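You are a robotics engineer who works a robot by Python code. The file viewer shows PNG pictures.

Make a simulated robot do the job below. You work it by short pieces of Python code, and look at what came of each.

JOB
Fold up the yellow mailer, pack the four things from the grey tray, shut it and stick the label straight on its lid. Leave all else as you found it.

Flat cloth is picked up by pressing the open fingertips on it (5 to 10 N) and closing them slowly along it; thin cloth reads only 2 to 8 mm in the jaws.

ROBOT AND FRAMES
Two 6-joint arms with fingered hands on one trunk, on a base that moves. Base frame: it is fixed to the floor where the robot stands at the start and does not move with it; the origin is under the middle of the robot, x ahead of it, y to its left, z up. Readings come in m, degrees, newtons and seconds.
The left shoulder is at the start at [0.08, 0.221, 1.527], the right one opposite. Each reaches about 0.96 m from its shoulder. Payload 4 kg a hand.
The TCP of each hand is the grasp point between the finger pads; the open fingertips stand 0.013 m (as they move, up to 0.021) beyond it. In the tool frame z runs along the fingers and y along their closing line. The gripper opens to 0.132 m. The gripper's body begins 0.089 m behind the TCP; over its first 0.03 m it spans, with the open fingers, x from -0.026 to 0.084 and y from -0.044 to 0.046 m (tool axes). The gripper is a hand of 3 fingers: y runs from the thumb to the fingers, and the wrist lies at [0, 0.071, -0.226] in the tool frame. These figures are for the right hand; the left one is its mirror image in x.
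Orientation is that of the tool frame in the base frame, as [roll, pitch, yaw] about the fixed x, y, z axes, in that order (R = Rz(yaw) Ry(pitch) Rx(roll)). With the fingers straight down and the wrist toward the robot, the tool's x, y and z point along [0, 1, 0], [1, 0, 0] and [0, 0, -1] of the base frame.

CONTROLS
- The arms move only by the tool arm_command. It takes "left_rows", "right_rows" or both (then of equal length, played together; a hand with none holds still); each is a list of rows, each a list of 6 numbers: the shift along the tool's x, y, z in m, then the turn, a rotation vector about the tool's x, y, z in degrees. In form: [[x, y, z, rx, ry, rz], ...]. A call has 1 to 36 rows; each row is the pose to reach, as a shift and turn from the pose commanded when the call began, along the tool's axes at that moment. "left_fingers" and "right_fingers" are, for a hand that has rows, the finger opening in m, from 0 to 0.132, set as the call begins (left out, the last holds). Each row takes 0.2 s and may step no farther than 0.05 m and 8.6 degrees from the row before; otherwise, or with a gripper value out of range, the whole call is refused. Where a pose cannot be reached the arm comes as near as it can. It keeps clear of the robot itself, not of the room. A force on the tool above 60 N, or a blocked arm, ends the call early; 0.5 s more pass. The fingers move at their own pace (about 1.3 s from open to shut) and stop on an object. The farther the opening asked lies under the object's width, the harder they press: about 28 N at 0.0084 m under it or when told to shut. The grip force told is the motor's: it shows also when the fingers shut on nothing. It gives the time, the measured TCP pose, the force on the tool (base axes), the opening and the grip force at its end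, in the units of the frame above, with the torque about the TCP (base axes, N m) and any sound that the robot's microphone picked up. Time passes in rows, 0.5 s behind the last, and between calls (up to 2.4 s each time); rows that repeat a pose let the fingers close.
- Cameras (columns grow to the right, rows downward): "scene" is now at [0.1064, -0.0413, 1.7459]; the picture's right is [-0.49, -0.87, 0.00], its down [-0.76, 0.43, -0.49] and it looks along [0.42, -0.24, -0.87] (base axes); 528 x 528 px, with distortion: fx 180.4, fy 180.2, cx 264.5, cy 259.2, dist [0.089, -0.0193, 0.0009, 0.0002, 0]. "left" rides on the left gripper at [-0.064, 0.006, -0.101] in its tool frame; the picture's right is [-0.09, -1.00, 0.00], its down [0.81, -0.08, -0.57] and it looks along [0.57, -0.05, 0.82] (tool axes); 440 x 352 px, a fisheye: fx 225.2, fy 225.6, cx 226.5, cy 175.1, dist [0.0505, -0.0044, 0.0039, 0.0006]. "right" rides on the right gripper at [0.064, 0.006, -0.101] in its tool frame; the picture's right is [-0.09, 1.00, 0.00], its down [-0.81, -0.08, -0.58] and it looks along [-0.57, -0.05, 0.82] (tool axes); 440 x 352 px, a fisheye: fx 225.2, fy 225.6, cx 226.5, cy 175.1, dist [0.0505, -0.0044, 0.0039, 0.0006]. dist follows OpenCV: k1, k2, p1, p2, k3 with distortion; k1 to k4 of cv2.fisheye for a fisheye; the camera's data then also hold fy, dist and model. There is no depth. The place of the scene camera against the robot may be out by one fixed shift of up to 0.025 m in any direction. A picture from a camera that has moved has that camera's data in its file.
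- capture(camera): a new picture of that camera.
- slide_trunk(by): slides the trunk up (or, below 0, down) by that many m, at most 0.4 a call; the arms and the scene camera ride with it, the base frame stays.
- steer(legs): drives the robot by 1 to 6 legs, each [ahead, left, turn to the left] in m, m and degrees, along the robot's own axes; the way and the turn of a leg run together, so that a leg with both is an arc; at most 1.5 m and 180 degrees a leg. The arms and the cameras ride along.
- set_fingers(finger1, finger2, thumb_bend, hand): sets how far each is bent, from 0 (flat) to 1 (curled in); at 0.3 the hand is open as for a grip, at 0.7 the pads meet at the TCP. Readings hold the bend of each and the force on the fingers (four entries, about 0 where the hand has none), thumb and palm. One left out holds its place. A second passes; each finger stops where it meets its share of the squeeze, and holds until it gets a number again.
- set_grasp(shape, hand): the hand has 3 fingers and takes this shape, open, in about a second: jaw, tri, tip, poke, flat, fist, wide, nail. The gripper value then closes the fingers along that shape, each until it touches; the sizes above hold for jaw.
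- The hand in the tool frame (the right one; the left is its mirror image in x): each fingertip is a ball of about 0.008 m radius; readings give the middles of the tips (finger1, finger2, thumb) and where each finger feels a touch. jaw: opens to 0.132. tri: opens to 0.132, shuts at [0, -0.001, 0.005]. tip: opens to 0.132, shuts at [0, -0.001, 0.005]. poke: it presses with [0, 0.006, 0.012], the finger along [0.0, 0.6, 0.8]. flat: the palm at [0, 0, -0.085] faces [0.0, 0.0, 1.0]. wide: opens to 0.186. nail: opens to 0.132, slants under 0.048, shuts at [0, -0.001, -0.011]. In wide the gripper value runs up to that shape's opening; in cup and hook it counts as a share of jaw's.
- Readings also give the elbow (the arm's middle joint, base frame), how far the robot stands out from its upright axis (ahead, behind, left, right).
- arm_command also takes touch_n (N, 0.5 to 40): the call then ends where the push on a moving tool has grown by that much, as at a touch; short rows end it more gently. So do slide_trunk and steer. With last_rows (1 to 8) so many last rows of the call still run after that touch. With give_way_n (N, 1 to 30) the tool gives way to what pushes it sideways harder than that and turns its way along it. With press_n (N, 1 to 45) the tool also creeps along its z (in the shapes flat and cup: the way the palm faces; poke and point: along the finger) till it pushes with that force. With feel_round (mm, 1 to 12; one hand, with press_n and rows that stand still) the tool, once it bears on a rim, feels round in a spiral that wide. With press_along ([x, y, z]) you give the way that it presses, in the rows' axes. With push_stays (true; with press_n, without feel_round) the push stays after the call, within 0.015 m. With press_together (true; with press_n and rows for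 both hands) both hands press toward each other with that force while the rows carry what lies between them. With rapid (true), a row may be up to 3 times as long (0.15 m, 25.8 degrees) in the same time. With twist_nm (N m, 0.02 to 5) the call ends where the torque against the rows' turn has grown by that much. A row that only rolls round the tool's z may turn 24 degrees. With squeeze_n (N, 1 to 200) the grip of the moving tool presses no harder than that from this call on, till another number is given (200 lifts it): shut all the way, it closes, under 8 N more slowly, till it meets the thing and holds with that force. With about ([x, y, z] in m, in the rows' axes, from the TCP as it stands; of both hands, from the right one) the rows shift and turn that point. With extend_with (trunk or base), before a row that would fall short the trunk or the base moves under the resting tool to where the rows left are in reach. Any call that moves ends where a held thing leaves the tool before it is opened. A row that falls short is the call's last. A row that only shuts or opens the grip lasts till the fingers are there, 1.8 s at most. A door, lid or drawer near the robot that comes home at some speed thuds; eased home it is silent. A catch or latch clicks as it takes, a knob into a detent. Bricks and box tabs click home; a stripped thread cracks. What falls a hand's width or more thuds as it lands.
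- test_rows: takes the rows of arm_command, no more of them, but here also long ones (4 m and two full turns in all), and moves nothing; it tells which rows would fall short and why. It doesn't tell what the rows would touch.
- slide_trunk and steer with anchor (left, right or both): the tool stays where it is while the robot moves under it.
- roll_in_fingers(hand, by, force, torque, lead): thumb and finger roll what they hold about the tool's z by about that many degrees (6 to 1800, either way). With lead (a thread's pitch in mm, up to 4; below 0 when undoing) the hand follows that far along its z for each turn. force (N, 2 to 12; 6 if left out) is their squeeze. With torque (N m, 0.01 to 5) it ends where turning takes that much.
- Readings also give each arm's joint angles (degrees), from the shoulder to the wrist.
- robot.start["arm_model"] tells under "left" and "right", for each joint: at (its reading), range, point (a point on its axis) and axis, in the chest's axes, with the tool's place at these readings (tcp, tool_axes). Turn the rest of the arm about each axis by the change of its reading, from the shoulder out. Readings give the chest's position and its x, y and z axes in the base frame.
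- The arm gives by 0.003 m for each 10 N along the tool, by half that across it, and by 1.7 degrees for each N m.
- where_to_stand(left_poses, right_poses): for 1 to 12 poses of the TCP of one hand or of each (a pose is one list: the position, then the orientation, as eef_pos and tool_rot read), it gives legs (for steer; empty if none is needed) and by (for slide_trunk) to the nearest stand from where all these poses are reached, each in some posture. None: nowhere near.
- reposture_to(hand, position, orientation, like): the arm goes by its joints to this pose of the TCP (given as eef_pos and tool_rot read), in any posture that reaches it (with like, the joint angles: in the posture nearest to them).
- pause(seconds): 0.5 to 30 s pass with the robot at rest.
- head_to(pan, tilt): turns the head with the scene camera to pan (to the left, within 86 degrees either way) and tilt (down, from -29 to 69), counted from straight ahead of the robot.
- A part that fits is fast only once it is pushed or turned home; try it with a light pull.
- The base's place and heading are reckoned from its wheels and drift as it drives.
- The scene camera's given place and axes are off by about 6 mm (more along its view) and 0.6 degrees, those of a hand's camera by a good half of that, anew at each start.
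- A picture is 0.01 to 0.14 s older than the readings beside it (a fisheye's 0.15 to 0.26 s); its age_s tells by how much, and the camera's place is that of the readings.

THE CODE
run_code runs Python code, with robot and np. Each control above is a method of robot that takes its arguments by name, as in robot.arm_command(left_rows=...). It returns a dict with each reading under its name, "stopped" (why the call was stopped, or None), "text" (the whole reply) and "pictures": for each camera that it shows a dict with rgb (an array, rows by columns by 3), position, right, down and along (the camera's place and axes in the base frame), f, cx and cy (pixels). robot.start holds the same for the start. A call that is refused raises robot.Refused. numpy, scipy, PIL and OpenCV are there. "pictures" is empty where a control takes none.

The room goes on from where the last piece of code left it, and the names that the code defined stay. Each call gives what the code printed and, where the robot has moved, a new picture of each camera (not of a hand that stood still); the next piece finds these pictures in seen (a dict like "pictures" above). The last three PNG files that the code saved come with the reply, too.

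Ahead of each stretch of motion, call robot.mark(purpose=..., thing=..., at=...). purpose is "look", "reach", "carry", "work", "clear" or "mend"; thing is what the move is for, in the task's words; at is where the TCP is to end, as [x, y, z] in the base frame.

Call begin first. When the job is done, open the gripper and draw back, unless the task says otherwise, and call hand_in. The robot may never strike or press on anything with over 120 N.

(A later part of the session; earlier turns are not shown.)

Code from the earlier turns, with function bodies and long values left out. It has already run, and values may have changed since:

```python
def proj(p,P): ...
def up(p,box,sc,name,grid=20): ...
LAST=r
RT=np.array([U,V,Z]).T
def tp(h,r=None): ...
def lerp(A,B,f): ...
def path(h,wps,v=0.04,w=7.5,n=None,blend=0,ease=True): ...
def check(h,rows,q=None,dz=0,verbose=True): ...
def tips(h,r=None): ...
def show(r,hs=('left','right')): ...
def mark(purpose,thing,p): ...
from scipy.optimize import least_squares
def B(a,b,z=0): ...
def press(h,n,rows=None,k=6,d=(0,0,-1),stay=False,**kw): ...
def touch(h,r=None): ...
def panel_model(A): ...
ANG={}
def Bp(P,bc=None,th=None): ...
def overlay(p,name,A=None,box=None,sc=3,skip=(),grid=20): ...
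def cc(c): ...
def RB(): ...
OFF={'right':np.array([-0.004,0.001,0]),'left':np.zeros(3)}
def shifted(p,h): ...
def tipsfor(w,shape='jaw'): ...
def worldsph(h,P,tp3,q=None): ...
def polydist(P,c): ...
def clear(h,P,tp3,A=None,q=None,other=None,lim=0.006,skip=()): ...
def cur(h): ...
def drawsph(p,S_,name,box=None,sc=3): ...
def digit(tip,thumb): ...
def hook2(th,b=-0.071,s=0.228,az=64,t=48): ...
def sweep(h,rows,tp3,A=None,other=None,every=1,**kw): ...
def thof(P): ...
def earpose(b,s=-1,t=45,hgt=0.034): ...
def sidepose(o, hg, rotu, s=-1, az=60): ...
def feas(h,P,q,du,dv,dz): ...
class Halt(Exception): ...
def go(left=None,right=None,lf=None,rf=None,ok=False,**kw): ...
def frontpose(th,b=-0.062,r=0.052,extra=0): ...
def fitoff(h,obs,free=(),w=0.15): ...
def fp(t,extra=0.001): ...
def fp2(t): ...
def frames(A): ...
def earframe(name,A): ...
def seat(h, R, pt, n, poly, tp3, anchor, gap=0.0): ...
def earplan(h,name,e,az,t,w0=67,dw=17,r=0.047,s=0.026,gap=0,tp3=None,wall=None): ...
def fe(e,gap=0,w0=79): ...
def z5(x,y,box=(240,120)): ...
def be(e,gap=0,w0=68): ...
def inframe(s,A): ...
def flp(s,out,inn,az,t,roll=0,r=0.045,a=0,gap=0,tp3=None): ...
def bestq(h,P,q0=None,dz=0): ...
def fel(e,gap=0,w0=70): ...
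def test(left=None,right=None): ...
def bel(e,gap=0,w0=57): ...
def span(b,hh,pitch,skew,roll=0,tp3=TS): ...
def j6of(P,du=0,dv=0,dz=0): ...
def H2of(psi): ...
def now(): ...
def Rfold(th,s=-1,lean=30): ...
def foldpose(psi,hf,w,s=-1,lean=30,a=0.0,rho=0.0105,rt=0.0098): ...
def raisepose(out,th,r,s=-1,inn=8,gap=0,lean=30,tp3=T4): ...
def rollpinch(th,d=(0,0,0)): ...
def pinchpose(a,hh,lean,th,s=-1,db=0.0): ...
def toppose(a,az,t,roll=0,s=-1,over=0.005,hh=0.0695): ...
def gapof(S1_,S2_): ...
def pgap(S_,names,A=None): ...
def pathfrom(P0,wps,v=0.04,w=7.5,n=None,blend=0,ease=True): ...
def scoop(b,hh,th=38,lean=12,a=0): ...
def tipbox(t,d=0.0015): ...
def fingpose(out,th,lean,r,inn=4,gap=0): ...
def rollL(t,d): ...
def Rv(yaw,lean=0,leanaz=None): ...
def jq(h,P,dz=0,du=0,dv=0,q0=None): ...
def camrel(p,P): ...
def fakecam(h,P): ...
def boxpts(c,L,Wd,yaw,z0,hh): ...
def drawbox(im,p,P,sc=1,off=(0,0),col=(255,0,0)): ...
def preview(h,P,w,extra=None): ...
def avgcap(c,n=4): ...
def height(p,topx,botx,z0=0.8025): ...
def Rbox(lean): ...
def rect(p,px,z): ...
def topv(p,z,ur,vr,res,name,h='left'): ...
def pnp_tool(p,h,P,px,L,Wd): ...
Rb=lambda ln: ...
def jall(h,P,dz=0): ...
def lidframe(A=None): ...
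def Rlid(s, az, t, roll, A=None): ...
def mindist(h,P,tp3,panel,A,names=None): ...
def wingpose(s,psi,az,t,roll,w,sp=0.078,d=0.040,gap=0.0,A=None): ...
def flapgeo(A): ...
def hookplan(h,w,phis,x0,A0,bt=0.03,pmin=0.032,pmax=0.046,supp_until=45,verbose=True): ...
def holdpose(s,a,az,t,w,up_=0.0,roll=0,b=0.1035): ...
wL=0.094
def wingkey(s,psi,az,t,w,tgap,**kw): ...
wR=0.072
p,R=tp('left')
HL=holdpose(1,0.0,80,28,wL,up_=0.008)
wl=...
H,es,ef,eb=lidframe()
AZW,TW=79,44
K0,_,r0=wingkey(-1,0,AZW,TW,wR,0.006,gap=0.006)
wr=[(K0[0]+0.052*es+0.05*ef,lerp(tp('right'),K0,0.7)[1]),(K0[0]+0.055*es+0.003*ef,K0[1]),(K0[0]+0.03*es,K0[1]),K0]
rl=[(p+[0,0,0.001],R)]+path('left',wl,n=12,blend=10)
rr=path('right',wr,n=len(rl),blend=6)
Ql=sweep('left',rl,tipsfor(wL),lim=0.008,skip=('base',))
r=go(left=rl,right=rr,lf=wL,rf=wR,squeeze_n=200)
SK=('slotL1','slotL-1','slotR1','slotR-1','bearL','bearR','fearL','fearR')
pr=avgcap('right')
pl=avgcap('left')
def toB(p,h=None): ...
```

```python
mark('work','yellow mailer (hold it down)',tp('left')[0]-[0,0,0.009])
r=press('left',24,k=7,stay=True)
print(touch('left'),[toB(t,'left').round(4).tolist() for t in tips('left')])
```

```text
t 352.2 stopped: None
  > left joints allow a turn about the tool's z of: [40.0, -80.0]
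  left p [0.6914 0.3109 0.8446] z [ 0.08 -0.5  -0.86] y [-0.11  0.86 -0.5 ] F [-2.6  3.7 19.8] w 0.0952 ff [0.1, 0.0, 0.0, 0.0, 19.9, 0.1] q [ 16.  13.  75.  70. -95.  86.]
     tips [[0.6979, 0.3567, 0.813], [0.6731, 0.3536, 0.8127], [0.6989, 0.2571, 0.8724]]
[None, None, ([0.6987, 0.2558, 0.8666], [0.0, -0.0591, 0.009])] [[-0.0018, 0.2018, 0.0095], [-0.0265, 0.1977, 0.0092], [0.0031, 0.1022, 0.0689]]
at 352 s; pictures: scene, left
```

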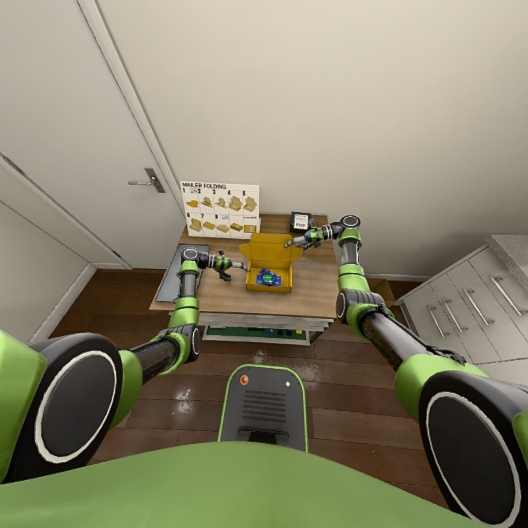

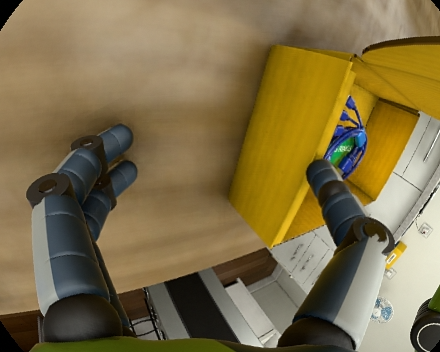

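```python
pl=avgcap('left',2)
overlay(shifted(pl,'left'),'o2.png',box=(220,30,440,260),sc=4.5,skip=SK)
def wingrows(s,az,t,w,end=142,n=14):
    keys=[]
    for psi,tg in ((0,0.0),(15,-0.001),(30,-0.001),(45,0.001),(60,0.005),(75,0.009),(90,0.012),(105,0.014),(120,0.017),(131,0.017),(end,0.016)):
        P,A,r=wingkey(s,psi,az,t,w,tg); keys.append((P,A,psi,r))
    return keys
WK=wingrows(-1,AZW,TW,wR)
for P,A,psi,r in WK: print(psi,r,P[0].round(3),jq('right',P),clear('right',P,tipsfor(wR),A,lim=0.012))
```

```text
0 28.0 [0.776 0.046 0.977] [   7.   32.   61.   82. -105.   78.] {'thm-lid': 8, 'tht-lid': 4, 'thm-flap': 0, 'tht-flap': 0, 'f2m-wingR': 1, 'f2t-wingR': 1}
15 20.5 [0.771 0.045 0.978] [   8.   30.   65.   84. -101.   85.] {'thm-lid': 9, 'tht-lid': 5, 'thm-flap': -1, 'tht-flap': -1, 'f2m-wingR': 2, 'f2t-wingR': 1}
30 13.5 [0.766 0.045 0.979] [  8.  27.  69.  84. -97.  92.] {'thm-lid': 10, 'tht-lid': 6, 'thm-flap': -2, 'tht-flap': -2, 'f2m-wingR': 3, 'f2t-wingR': 1}
45 8.5 [0.76  0.049 0.979] [  8.  25.  73.  84. -93.  97.] {'thm-lid': 11, 'tht-lid': 8, 'thm-flap': 0, 'tht-flap': 0, 'f2m-wingR': 4, 'f2t-wingR': 1}
60 5.5 [0.754 0.055 0.98 ] [  7.  23.  76.  83. -91. 100.] {'tht-lid': 10, 'thm-flap': 4, 'tht-flap': 4, 'f2m-wingR': 5, 'f2t-wingR': 1}
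75 3.5 [0.748 0.064 0.98 ] [  6.  22.  78.  83. -89. 103.] {'thm-flap': 9, 'tht-flap': 9, 'f1t-wingR': 11, 'f2m-wingR': 5, 'f2t-wingR': 1}
90 0.5 [0.743 0.073 0.98 ] [  5.  20.  81.  82. -86. 106.] {'thm-flap': 12, 'f1m-wingR': 10, 'f1t-wingR': 6, 'f2m-wingR': 6, 'f2t-wingR': 1}
105 -3.5 [0.739 0.086 0.98 ] [  4.  18.  83.  81. -83. 111.] {'f1m-wingR': 6, 'f1t-wingR': 1, 'f2m-wingR': 7, 'f2t-wingR': 2}
120 -5.0 [0.735 0.097 0.981] [  3.  17.  85.  80. -81. 113.] {'f1m-wingR': 6, 'f1t-wingR': 1, 'f2t-wingR': 8}
131 -4.5 [0.735 0.106 0.981] [  2.  17.  85.  80. -80. 112.] {'f1m-wingR': 5, 'f1t-wingR': 1}
142 -3.0 [0.738 0.113 0.981] [  1.  18.  84.  80. -80. 111.] {'f1m-wingR': 5, 'f1t-wingR': 1}
at 352 s; pictures: o2.png
```

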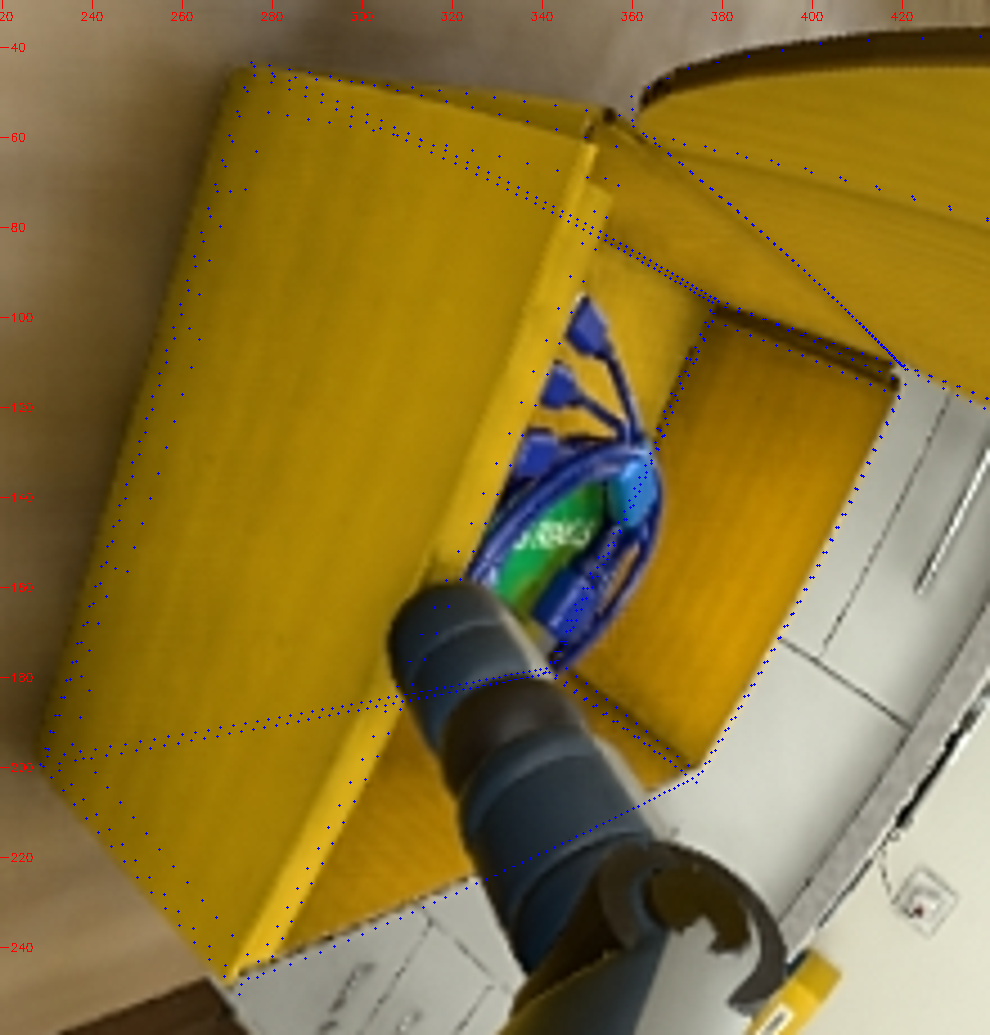

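```python
def wingrows(s,az,t,w,end=142):
    keys=[]
    for psi,tg,sp in ((0,0.0,.078),(15,-0.001,.078),(30,-0.001,.078),(45,0.001,.077),(60,0.005,.076),(75,0.009,.075),(90,0.012,.074),(105,0.014,.073),(120,0.017,.072),(131,0.017,.071),(end,0.016,.07)):
        P,A,r=wingkey(s,psi,az,t,w,tg,sp=sp); keys.append((P,A,psi,r))
    return keys
WK=wingrows(-1,AZW,TW,wR)
for P,A,psi,r in WK[5:]: print(psi,clear('right',P,tipsfor(wR),A,lim=0.012))
rr=path('right',[k[0] for k in WK[:6]],v=0.008,w=4.5,blend=2)
check('right',rr)
mark('work','right wing',WK[-1][0][0])
r=go(right=rr)
show(r,['left']); print(touch('right'))
```

```text
75 {'tht-lid': 12, 'thm-flap': 9, 'tht-flap': 9, 'f1t-wingR': 11, 'f2m-wingR': 5, 'f2t-wingR': 1}
90 {'thm-flap': 12, 'f1m-wingR': 10, 'f1t-wingR': 6, 'f2m-wingR': 6, 'f2t-wingR': 1}
105 {'f1m-wingR': 6, 'f1t-wingR': 1, 'f2m-wingR': 7, 'f2t-wingR': 2}
120 {'f1m-wingR': 6, 'f1t-wingR': 1, 'f2t-wingR': 8}
131 {'f1m-wingR': 5, 'f1t-wingR': 1}
142 {'f1m-wingR': 5, 'f1t-wingR': 1}
right rows 10 err 0.0000 margin 7 jump 4 q end [  6.  22.  78.  83. -89. 102.]
t 354.9 stopped: None
  > right joints allow a turn about the tool's z of: [60.0, -40.0]
  right p [0.7493 0.0614 0.9765] z [ 0.09  0.68 -0.73] y [-0.17 -0.71 -0.68] F [ 0.6 -2.8  1.2] w 0.0718 ff [0.1, 2.5, 0.1, 0.1, 0.5, 0.0] q [  6.  22.  77.  83. -89. 102.]
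     tips [[0.7537, 0.0309, 0.9429], [0.7314, 0.0346, 0.9432], [0.7575, 0.0967, 1.0039]]
t 354.9 stopped: None
  > right joints allow a turn about the tool's z of: [60.0, -40.0]
  left p [0.6928 0.3115 0.8469] z [ 0.08 -0.51 -0.86] y [-0.11  0.85 -0.51] F [-1.4 -1.  26.3] w 0.0938 ff [0.0, 0.1, 0.0, 0.0, 25.2, 0.0] q [ 16.  13.  75.  71. -95.  86.]
     tips [[0.6994, 0.3571, 0.815], [0.6746, 0.3539, 0.8146], [0.6992, 0.2624, 0.8703]]
[None, ([0.7278, 0.0417, 0.9391], [-0.0158, 0.043, 0.0121]), None]
at 355 s; pictures: scene, right, left
```

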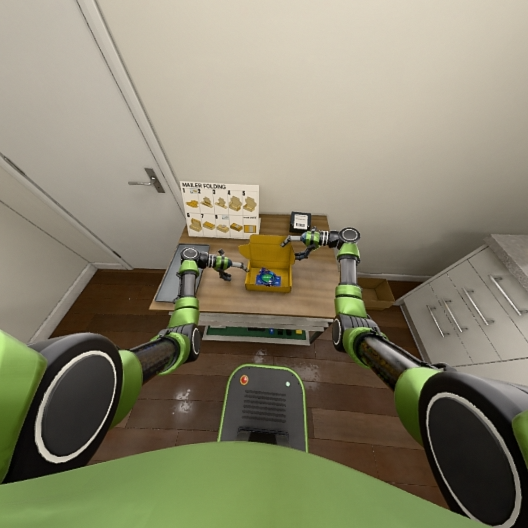

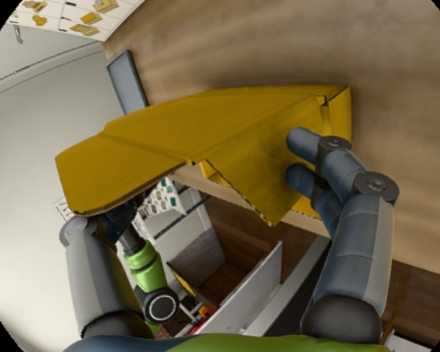

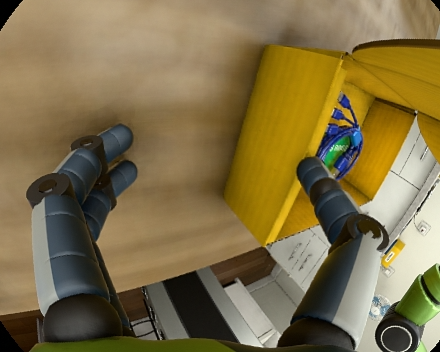

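```python
pr=avgcap('right',2); pl=avgcap('left',2)
overlay(shifted(pr,'right'),'o1.png',A=dict(ANG,wingR=75),box=(40,60,380,260),sc=3.5,skip=SK)
overlay(shifted(pl,'left'),'o2.png',box=(210,30,440,260),sc=4.5,skip=SK)
print(touch('left'),[toB(t,'left').round(4).tolist() for t in tips('left')],LAST['left_fingertips'],LAST['left_bend'])
```

```text
[None, None, ([0.6992, 0.2609, 0.866], [0.0002, -0.0535, 0.0097])] [[-0.0004, 0.2022, 0.0115], [-0.025, 0.198, 0.0111], [0.0032, 0.1076, 0.0668]] [[-0.0123, 0.0545, 0.0049], [0.0127, 0.0547, 0.0048], [-0.0001, -0.0545, 0.0052]] [0.42, 0.41, 0.41]
at 355 s; pictures: o1.png, o2.png
```

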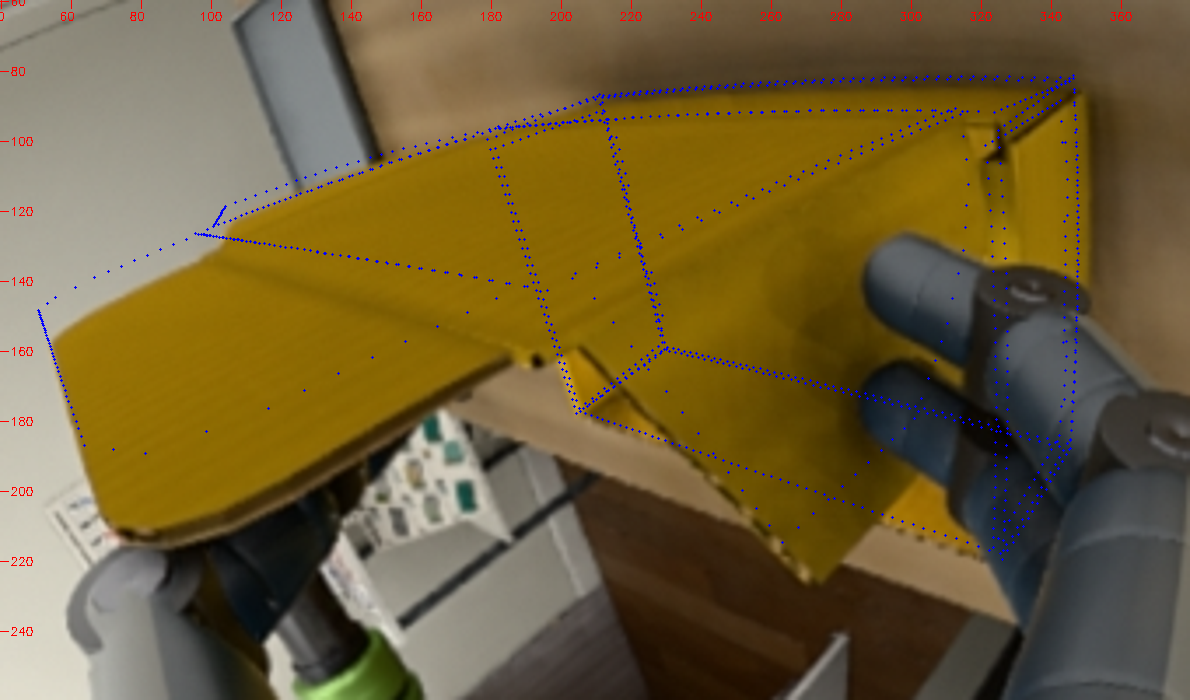

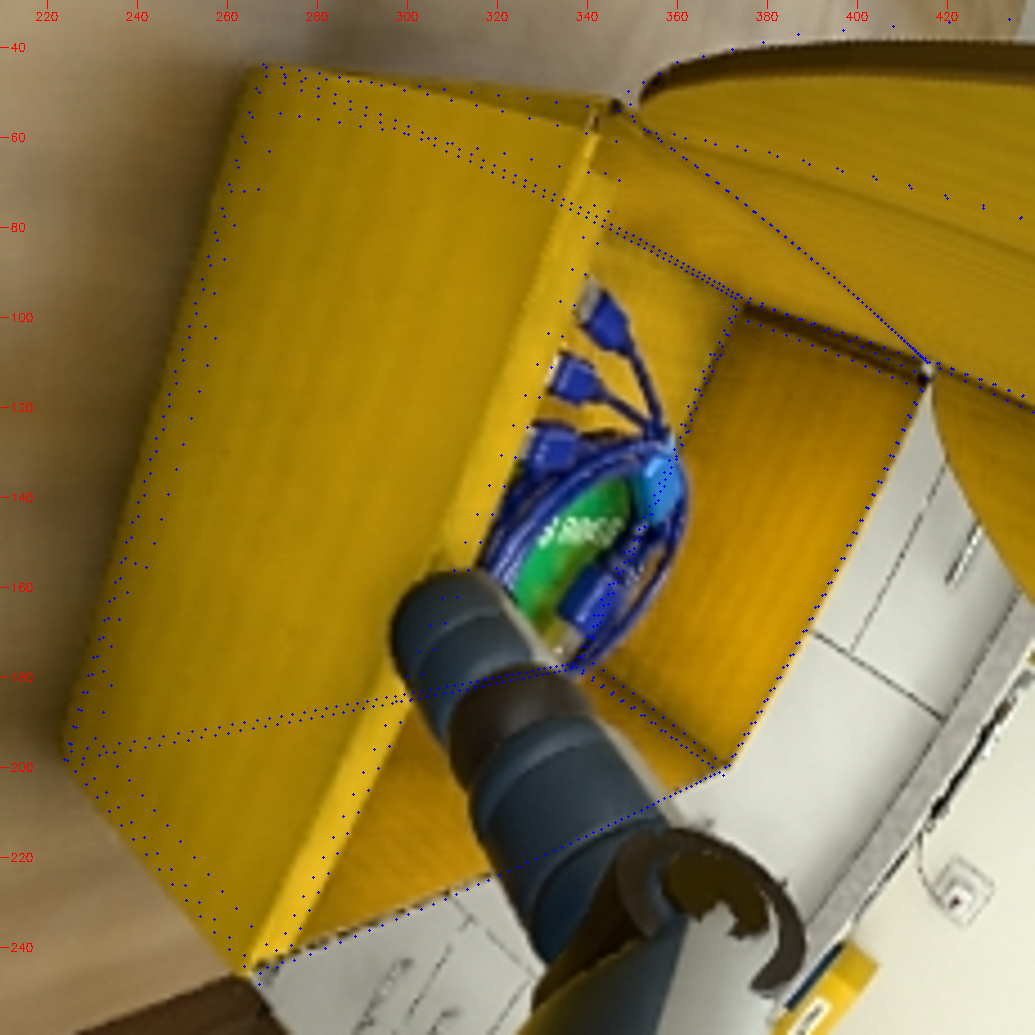

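```python
def wingrows2(s,az,t,w):
    keys=[]
    for psi,tg,sp,d in ((75,0.009,.075,.041),(90,0.013,.072,.042),(105,0.016,.069,.043),(120,0.019,.067,.044),(135,0.019,.065,.044),(150,0.017,.064,.044)):
        P,A,r=wingkey(s,psi,az,t,w,tg,sp=sp,d=d); keys.append((P,A,psi,r))
    return keys
WK2=wingrows2(-1,AZW,TW,wR)
for P,A,psi,r_ in WK2:
    print(psi,r_,P[0].round(3),jq('right',P),[{k:v for k,v in clear('right',P,tipsfor(wR),dict(A,lid=l),lim=0.016,skip=('wingR',)).items()} for l in (0,-8)])
```

```text
75 3.0 [0.747 0.063 0.977] [  6.  22.  78.  83. -89. 103.] [{'thm-lid': 14, 'tht-lid': 12, 'thp-flap': 14, 'thm-flap': 9, 'tht-flap': 9}, {}]
90 0.0 [0.741 0.073 0.974] [  5.  20.  80.  82. -86. 106.] [{'thm-lid': 16, 'tht-lid': 14, 'thm-flap': 13, 'tht-flap': 13}, {}]
105 -4.0 [0.736 0.087 0.972] [  4.  18.  83.  81. -82. 110.] [{'thm-flap': 16}, {}]
120 -6.0 [0.731 0.099 0.97 ] [  2.  16.  85.  80. -79. 112.] [{}, {}]
135 -4.5 [0.733 0.111 0.969] [  1.  17.  84.  80. -79. 111.] [{}, {}]
150 -1.5 [0.738 0.121 0.967] [ -0.  18.  81.  81. -80. 107.] [{'cam-flap': 16}, {'cam-flap': 12}]
at 355 s; pictures: none, as the robot has not moved
```

```python
rr=path('right',[k[0] for k in WK2[1:]],v=0.011,w=4.5,blend=2)
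check('right',rr)
r=go(right=rr)
show(r,['left']); print(touch('right'))
```

```text
right rows 7 err 0.0000 margin 27 jump 3 q end [ -0.  18.  81.  81. -80. 107.]
t 357.0 stopped: None
  > right joints allow a turn about the tool's z of: [50.0, -60.0]
  right p [0.737  0.1209 0.9681] z [ 0.09  0.68 -0.73] y [-0.25 -0.69 -0.68] F [-0.4 -1.4  0.5] w 0.0724 ff [1.6, 0.0, 0.0, 0.0, 0.0, 0.1] q [ -0.  18.  82.  81. -80. 108.]
     tips [[0.7378, 0.0905, 0.9316], [0.7147, 0.0974, 0.9371], [0.7492, 0.1551, 0.9954]]
t 357.0 stopped: None
  > right joints allow a turn about the tool's z of: [50.0, -60.0]
  left p [0.692  0.3111 0.8475] z [ 0.08 -0.5  -0.86] y [-0.11  0.85 -0.51] F [-1.2  0.1 21.7] w 0.0938 ff [0.0, 0.0, 0.1, 0.1, 22.4, 0.1] q [ 16.  13.  76.  70. -95.  86.]
     tips [[0.6986, 0.3569, 0.8158], [0.6738, 0.3537, 0.8154], [0.6982, 0.2615, 0.8728]]
[([0.7429, 0.0958, 0.9275], [0.0163, 0.0434, 0.013]), None, None]
at 357 s; pictures: scene, right
```

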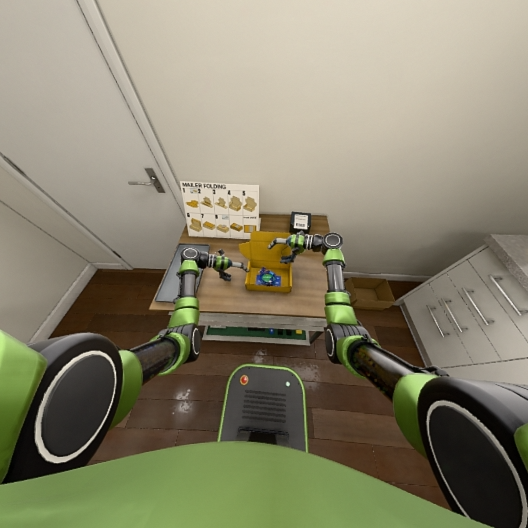

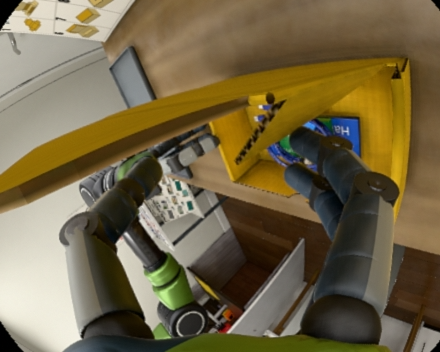

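```python
pr=avgcap('right',2); pl=avgcap('left',2)
overlay(shifted(pr,'right'),'o1.png',A=dict(ANG,wingR=150),box=(20,60,380,300),sc=3.3,skip=SK)
overlay(shifted(pl,'left'),'o2.png',A=dict(ANG,wingR=150),box=(210,30,440,260),sc=4.5,skip=SK)
```

```text
at 357 s; pictures: o1.png, o2.png
```

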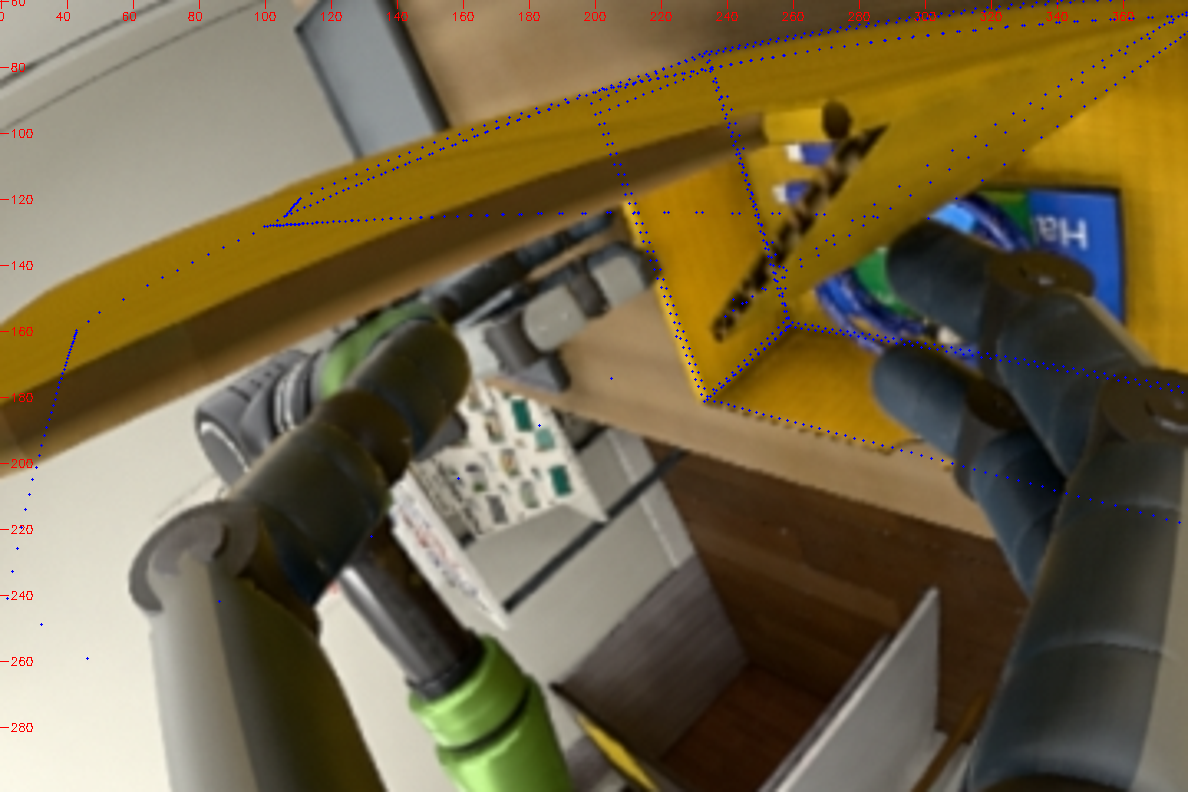

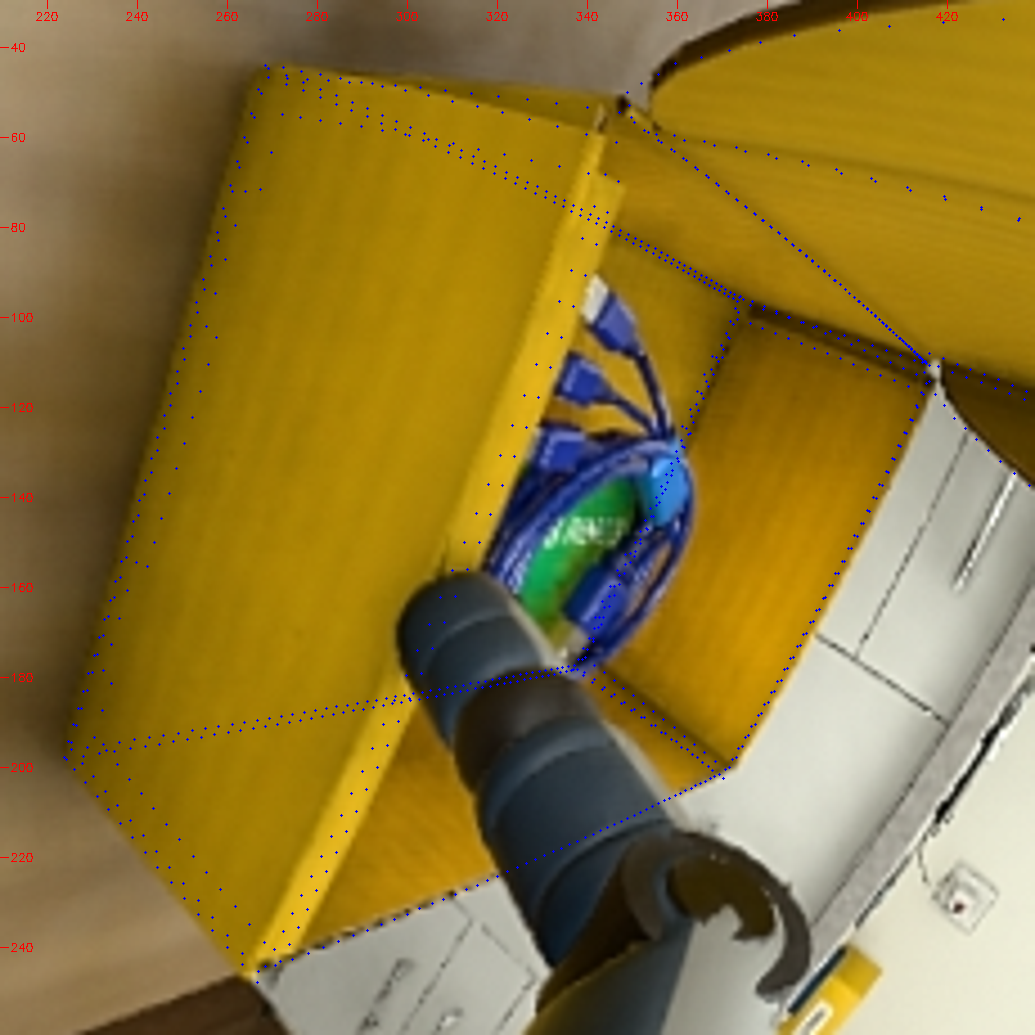

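```python
def fitang(obs,free,A):
    A=dict(A)
    def f(x):
        a=dict(A); a.update(dict(zip(free,x))); M=panel_model(a); out=[]
        for p,h,n,i,px in obs:
            P=M[n][list(i)].mean(0) if isinstance(i,tuple) else M[n][i]
            out+=list(proj(p,(Bp(P)+(OFF[h] if h else 0))@RT.T)[0]-px)
        return np.array(out)
    o=least_squares(f,[A.get(k,0) for k in free]); A.update({k:round(float(v),1) for k,v in zip(free,o.x)})
    print({k:A[k] for k in free},o.fun.round(1)); return A
A1=fitang([(pr,'right','wingR',6,(237,162)),(pr,'right','wingR',7,(287,99)),(pr,'right','lid',2,(273,95))],('lid','wingR'),dict(ANG,wingR=140))
```

```text
{'lid': -2.5, 'wingR': 143.6} [  5.9  -3.4  10.1 -10.8  23.8   4.4]
at 357 s; pictures: none, as the robot has not moved
```

```python
for w,t in ((0.072,36),(0.05,48),(0.035,56),(0.02,62)):
    for a in (-0.035,):
        P=holdpose(-1,a,78,t,w,up_=-0.008,b=0.104)
        print(w,t,a,jq('right',P),[clear('right',P,tipsfor(w),dict(ANG,wingR=wg,wingL=wg,lid=l,flap=100),lim=0.016,skip=('outR','inR','fearR','bearR')) for l,wg in ((40,80),(68,87),(76,87))])
        print('    wall',{k:v for k,v in clear('right',P,tipsfor(w),lim=0.01).items() if k[0]=='f'})
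```

```text
0.072 36 -0.035 [ 13.   4.  84.  76. -90.  88.] [{'thp-wingR': 15, 'thm-wingR': 7, 'f1m-table': 14, 'f1t-table': 12, 'f2m-table': 14, 'f2t-table': 12}, {'thm-lid': 12, 'thm-flap': 11, 'tht-flap': 15, 'thm-wingR': -1, 'tht-wingR': -2, 'f1m-table': 14, 'f1t-table': 12, 'f2m-table': 14, 'f2t-table': 12}, {'thm-lid': 6, 'thm-flap': 10, 'tht-flap': 11, 'thm-wingR': 0, 'tht-wingR': -1, 'f1m-table': 14, 'f1t-table': 12, 'f2m-table': 14, 'f2t-table': 12}]
    wall {}
0.05 48 -0.035 [ 14.   6.  75.  88. -92.  81.] [{'thm-wingR': 9, 'f1m-table': 15, 'f1t-table': 15, 'f2m-table': 15, 'f2t-table': 15}, {'thm-lid': 15, 'thm-flap': 12, 'tht-flap': 15, 'thm-wingR': -1, 'tht-wingR': -2, 'f1m-table': 15, 'f1t-table': 15, 'f2m-table': 15, 'f2t-table': 15}, {'thm-lid': 8, 'thm-flap': 10, 'tht-flap': 11, 'thm-wingR': 0, 'tht-wingR': -1, 'f1m-table': 15, 'f1t-table': 15, 'f2m-table': 15, 'f2t-table': 15}]
    wall {}
0.035 56 -0.035 [ 15.   7.  68.  95. -94.  76.] [{'thm-wingR': 11}, {'thm-flap': 12, 'tht-flap': 15, 'thm-wingR': 0, 'tht-wingR': -2}, {'thm-lid': 9, 'thm-flap': 11, 'tht-flap': 11, 'thm-wingR': 0, 'tht-wingR': -1}]
    wall {}
0.02 62 -0.035 [ 15.   9.  63. 101. -96.  73.] [{'f2m-front': 14, 'f2t-front': 12, 'thm-wingR': 13}, {'f2m-front': 14, 'f2t-front': 12, 'thm-flap': 13, 'tht-flap': 15, 'thm-wingR': 0, 'tht-wingR': -2}, {'f2m-front': 14, 'f2t-front': 12, 'thm-lid': 10, 'thm-flap': 11, 'tht-flap': 11, 'thm-wingR': 1, 'f1t-wingR': 16, 'tht-wingR': -1, 'f2t-wingR': 14}]
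    wall {'f2t-fearR': 5, 'f1t-outR': 8, 'f2m-outR': 8, 'f2t-outR': 3, 'f2t-inR': 6}
at 357 s; pictures: none, as the robot has not moved
```

```python
ANG['wingR']=75
H,es,ef,eb=lidframe()
HR=holdpose(-1,-0.059,74,36,wR,up_=0.003,b=0.1025)
print(jq('right',HR),[clear('right',holdpose(-1,-0.057,74,36,wR,up_=-0.008,b=0.105),tipsfor(wR),dict(ANG,wingR=wg,wingL=wg,lid=l,flap=100),lim=0.012,skip=('outR','inR','fearR','bearR','table')) for l,wg in ((40,80),(60,86),(68,87),(76,87),(85,87))])
rel=[wingkey(-1,psi,AZW,TW,wR,tg,sp=0.07,d=0.044)[0] for psi,tg in ((125,0.02),(100,0.02),(75,0.018))]
rr1=path('right',rel,v=0.02,w=6,ease=False)
pl_,Rl_=tp('left')
rl1=[(pl_+[0,0,z],Rl_) for z in np.linspace(0.004,0.02,len(rr1))]
print(len(rr1)); sweep('right',rr1,tipsfor(wR),A=dict(ANG,wingR=140),lim=0.008,skip=('wingR',))
K0L,_,r0=wingkey(1,0,AZW,TW,wR,0.006,gap=0.006)
wl=[(np.array([0.70,0.31,0.915]),lerp((pl_,Rl_),K0L,0.25)[1]),(K0L[0]+0.05*es+0.05*ef,lerp((pl_,Rl_),K0L,0.75)[1]),(K0L[0]+0.055*es+0.003*ef,K0L[1]),(K0L[0]+0.03*es,K0L[1]),K0L]
wr=[(rel[-1][0]+0.045*ef-0.018*eb,lerp(rel[-1],HR,0.3)[1]),(HR[0]+[0.004,0,0.035],HR[1]),HR]
rl2=pathfrom(rl1[-1],wl,v=0.028,w=6,blend=6); rr2=pathfrom(rr1[-1],wr,n=len(rl2),blend=8)
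print(len(rl2))
Ql=sweep('left',rl1+rl2,tipsfor(0.08),lim=0.004); Qr=sweep('right',rr1+rr2,tipsfor(wR),lim=0.006,other=[worldsph('left',P,tipsfor(wL),q) for P,q in zip(rl1+rl2,Ql)])
test(left=rl1+rl2,right=rr1+rr2)
```

```text
[ 13.  -2.  93.  76. -87.  92.] [{'thm-front': 6, 'tht-front': 3}, {'thm-front': 6, 'tht-front': 3, 'thm-wingR': 8, 'tht-wingR': 8}, {'thm-front': 6, 'tht-front': 3, 'thm-flap': 8, 'tht-flap': 9, 'thm-wingR': 9, 'tht-wingR': 8}, {'thm-front': 6, 'tht-front': 3, 'thm-lid': 12, 'thm-flap': 6, 'tht-flap': 4, 'thm-wingR': 9, 'tht-wingR': 9}, {'thm-front': 6, 'tht-front': 3, 'thm-lid': 3, 'tht-lid': 7, 'thm-flap': 6, 'tht-flap': 5, 'thm-wingR': 7, 'tht-wingR': 7}]
4
right rows 4 err 0.0000 margin 24 jump 5 q end [  6.  21.  78.  83. -91. 100.]
11
left rows 15 err 0.0000 margin 1 jump 10 q end [  10.   36.   55.   80. -113.   68.]
    0 {'thm-outL': 4, 'tht-outL': 0, 'tht-inL': 2}
    1 {'tht-outL': 4}
right rows 15 err 0.0000 margin 24 jump 6 q end [ 13.  -2.  93.  76. -87.  92.]
    0 {'f1m-wingR': -10, 'f1p-wingR': 5, 'f2m-wingR': 6}
    1 {'f1m-wingR': -9, 'f1t-wingR': 1, 'f2m-wingR': -1}
    2 {'f1m-wingR': 0, 'f1t-wingR': -4, 'f2m-wingR': -10, 'f2t-wingR': -4}
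    3 {'f2m-wingR': 6, 'f2t-wingR': 1}
    4 {'f2t-wingR': 3}
every row is in reach
left fingertips at the last pose, as now bent (base frame): [[0.866, -0.008, 0.934], [0.848, 0.006, 0.927], [0.786, -0.057, 0.996]]
right fingertips at the last pose, as now bent (base frame): [[0.579, -0.224, 0.828], [0.56, -0.209, 0.83], [0.613, -0.161, 0.882]]
at 357 s; pictures: scene
```

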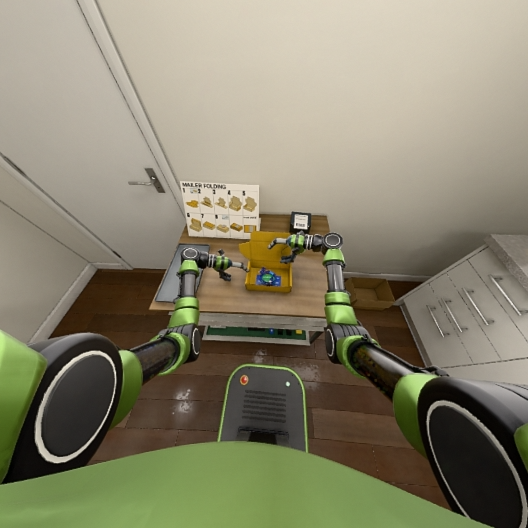

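```python
for az,t in ((76,46),(73,48),(70,50)):
    K,_,r0=wingkey(1,0,az,t,wR,0.005,gap=0.006); print(az,t,r0,jq('left',K),jq('left',(K[0]+0.055*es,K[1])),clear('left',K,tipsfor(wR),lim=0.012))
AZL,TL=73,48
K0L,_,r0=wingkey(1,0,AZL,TL,wR,0.005,gap=0.006)
wl=[(np.array([0.70,0.31,0.915]),lerp((pl_,Rl_),K0L,0.25)[1]),(K0L[0]+0.05*es+0.05*ef,lerp((pl_,Rl_),K0L,0.75)[1]),(K0L[0]+0.055*es+0.003*ef,K0L[1]),(K0L[0]+0.03*es,K0L[1]),K0L]
rl2=pathfrom(rl1[-1],wl,v=0.028,w=6,blend=6); rr2=pathfrom(rr1[-1],wr,n=len(rl2),blend=8)
Ql=sweep('left',rl1+rl2,tipsfor(0.08),lim=0.004)
for P,A,psi,r_ in wingrows(1,AZL,TL,wR)[:6]+wingrows2(1,AZL,TL,wR): print(psi,r_,jq('left',P),clear('left',P,tipsfor(wR),dict(A,lid=-4 if psi>100 else 0),lim=0.01,skip=('wingL',)))
```

```text
76 46 37.5 [  10.   34.   57.   81. -111.   67.] [  10.   35.   65.   85. -112.   76.] {'thm-lid': 10, 'tht-lid': 7, 'thm-flap': 6, 'tht-flap': 5, 'f1m-wingL': 7, 'f1t-wingL': 7}
73 48 39.5 [  11.   32.   60.   83. -110.   66.] [  11.   33.   67.   86. -110.   75.] {'thm-lid': 10, 'tht-lid': 7, 'thm-flap': 6, 'tht-flap': 5, 'f1m-wingL': 6, 'f1t-wingL': 7}
70 50 41.0 [  11.   30.   62.   84. -108.   66.] [  11.   31.   70.   87. -108.   75.] {'thm-lid': 10, 'tht-lid': 7, 'thm-flap': 6, 'tht-flap': 4, 'f1m-wingL': 6, 'f1t-wingL': 7}
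left rows 15 err 0.0000 margin 5 jump 9 q end [  11.   32.   60.   83. -110.   66.]
    0 {'thm-outL': 4, 'tht-outL': 0, 'tht-inL': 2}
    1 {'tht-outL': 4}
0 32.0 [  11.   31.   62.   85. -106.   74.] {'thm-lid': 10, 'tht-lid': 6, 'thm-flap': 1, 'tht-flap': 0}
15 24.0 [  12.   28.   66.   86. -101.   81.] {'tht-lid': 8, 'thm-flap': -1, 'tht-flap': -2}
30 17.0 [ 12.  26.  70.  87. -97.  88.] {'tht-lid': 9, 'thm-flap': -1, 'tht-flap': -2}
45 12.0 [ 12.  24.  73.  87. -94.  93.] {'thm-flap': 1, 'tht-flap': 1}
60 9.0 [ 11.  22.  76.  87. -91.  96.] {'thm-flap': 5, 'tht-flap': 5}
75 7.0 [ 11.  20.  78.  86. -89.  98.] {'thm-flap': 9, 'tht-flap': 9}
75 6.5 [ 11.  20.  79.  86. -89.  99.] {'thm-flap': 9, 'tht-flap': 9}
90 4.0 [ 10.  18.  81.  86. -87. 101.] {}
105 0.0 [  8.  16.  83.  85. -83. 105.] {}
120 -2.0 [  7.  14.  85.  84. -80. 107.] {}
135 -1.0 [  5.  14.  85.  84. -79. 106.] {}
150 2.0 [  4.  16.  83.  85. -80. 103.] {}
at 357 s; pictures: none, as the robot has not moved
```

```python
mark('reach','left wing of the lid (right thumb to the front corner)',K0L[0])
r=go(left=rl1,right=rr1,ok=True)
pr_mid=cc('right')
rl2=path('left',wl,v=0.028,w=6,blend=6); rr2=path('right',wr,n=len(rl2),blend=8)
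r=go(left=rl2,right=rr2,lf=wR)
print(HR[0].round(4),K0L[0].round(4))
```

```text
t 358.7 stopped: None
  > left joints allow a turn about the tool's z of: [30.0, -70.0]
  > right joints allow a turn about the tool's z of: [60.0, -40.0]
  left p [0.6906 0.3111 0.8629] z [ 0.07 -0.47 -0.88] y [-0.12  0.87 -0.47] F [-0.5  0.8 -0.6] w 0.0925 ff [0.1, 0.0, 0.0, 0.0, 0.1, 0.1] q [ 15.  12.  81.  68. -96.  90.]
     tips [[0.6965, 0.3581, 0.8329], [0.6717, 0.3548, 0.8328], [0.6964, 0.2614, 0.8851]]
  right p [0.7433 0.0641 0.9723] z [ 0.09  0.68 -0.72] y [-0.11 -0.71 -0.69] F [-0.3  0.1 -0.1] w 0.0717 ff [0.0, 0.2, 0.1, 0.1, 0.1, 0.0] q [  6.  21.  78.  84. -91. 100.]
     tips [[0.7513, 0.0346, 0.9381], [0.7272, 0.0377, 0.9385], [0.7492, 0.0995, 1.0002]]
t 361.6 stopped: None
  > left joints allow a turn about the tool's z of: [10.0, -100.0]
  > right joints allow a turn about the tool's z of: [70.0, -50.0]
  left p [0.7832 0.2572 0.9749] z [ 0.13 -0.72 -0.68] y [ 0.43  0.66 -0.61] F [-0.6 -0.  -0.7] w 0.0711 ff [0.0, 0.2, 0.1, 0.0, 0.1, 0.0] q [  11.   32.   61.   83. -110.   67.]
     tips [[0.8135, 0.28, 0.9488], [0.7915, 0.2852, 0.9396], [0.7641, 0.2239, 0.9997]]
  right p [0.6162 0.0169 0.8607] z [ 0.18  0.55 -0.81] y [-0.25 -0.77 -0.58] F [-0.   0.3  0.5] w 0.0717 ff [0.1, 0.0, 0.1, 0.1, 0.0, 0.1] q [ 14.  -3.  94.  76. -87.  92.]
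     tips [[0.6179, -0.018, 0.831], [0.5948, -0.0107, 0.8311], [0.6289, 0.0542, 0.8833]]
[0.6169 0.0182 0.8606] [0.7833 0.2589 0.977 ]
at 362 s; pictures: scene, right, left
```

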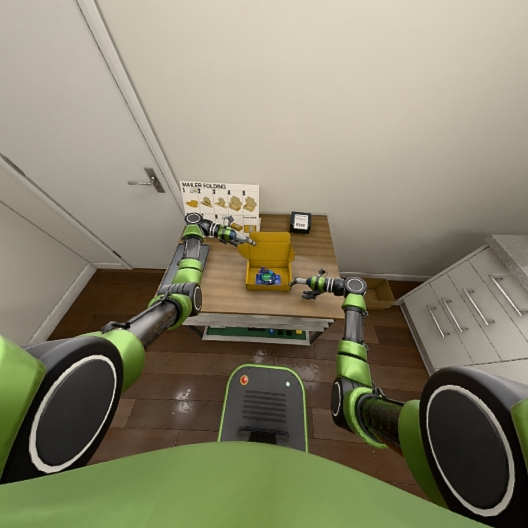

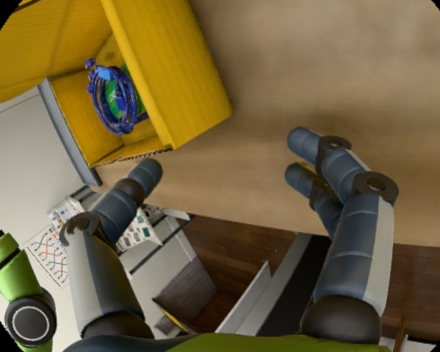

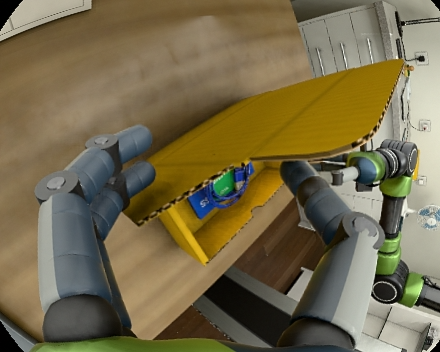

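```python
pr=avgcap('right'); pl=avgcap('left')
overlay(shifted(pr,'right'),'o1.png',sc=2.6,skip=SK)
overlay(shifted(pl,'left'),'o2.png',sc=2.6,skip=SK)
print([toB(t,'right').round(4).tolist() for t in tips('right')])
print(clear('left',tp('left'),np.array(LAST['left_fingertips']),lim=0.015))
```

```text
[[-0.0672, -0.1758, 0.0275], [-0.0906, -0.1694, 0.0276], [-0.059, -0.1032, 0.0798]]
{'thm-lid': 9, 'tht-lid': 6, 'thm-flap': 6, 'tht-flap': 5, 'f2m-wingL': 6, 'f2t-wingL': 7}
at 362 s; pictures: o1.png, o2.png
```

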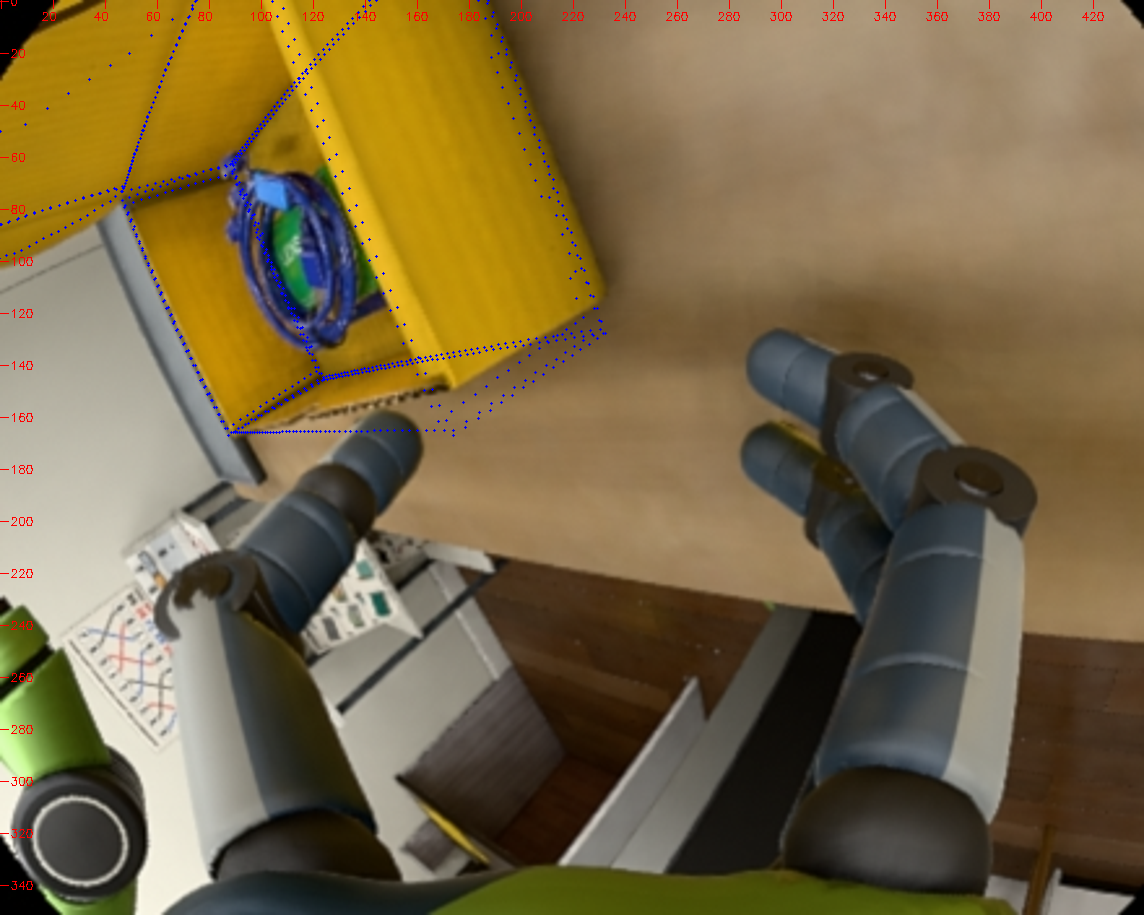

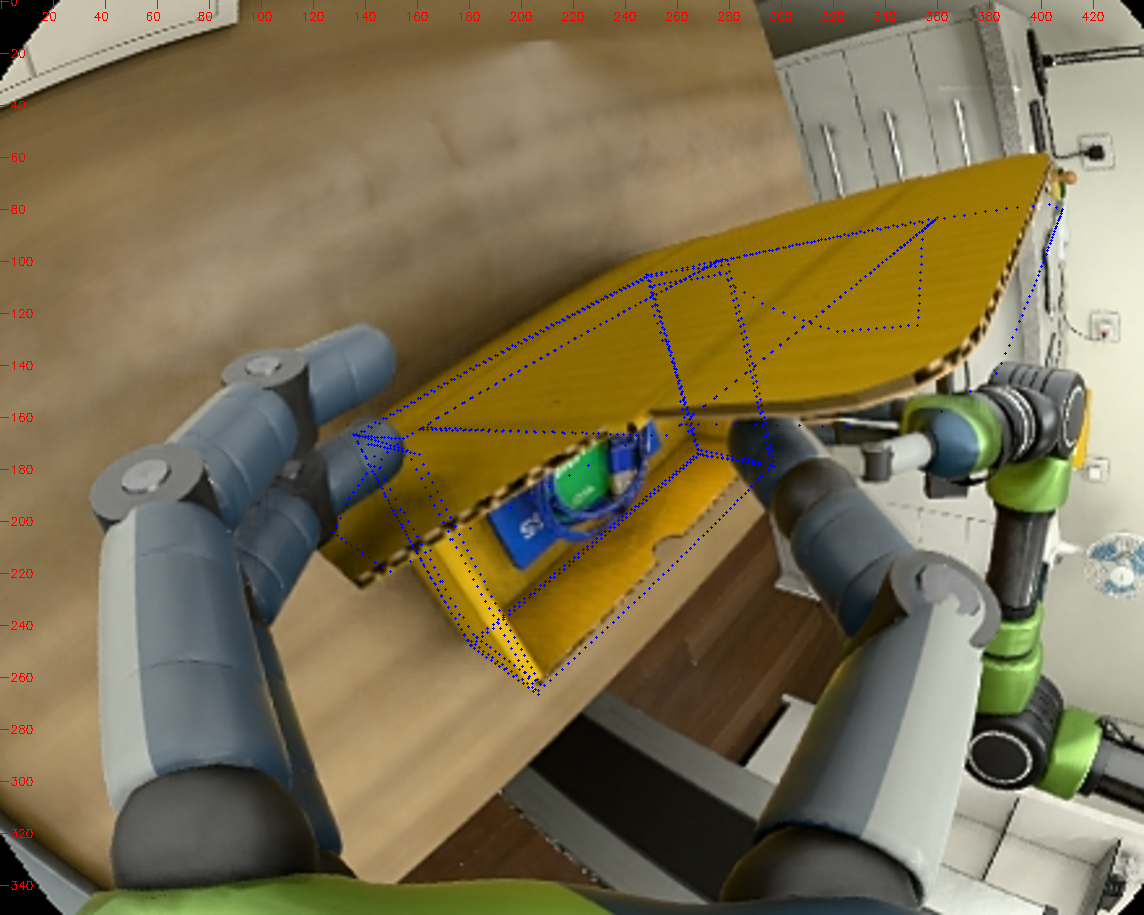

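```python
up(pr,(70,90,250,180),6.5,'o1.png',grid=10)
up(pl,(110,140,310,280),6,'o2.png',grid=10)
overlay(shifted(pr_mid,'right'),'o3.png',box=(40,50,400,280),sc=3.2,skip=SK)
```

```text
at 362 s; pictures: o1.png, o2.png, o3.png
```

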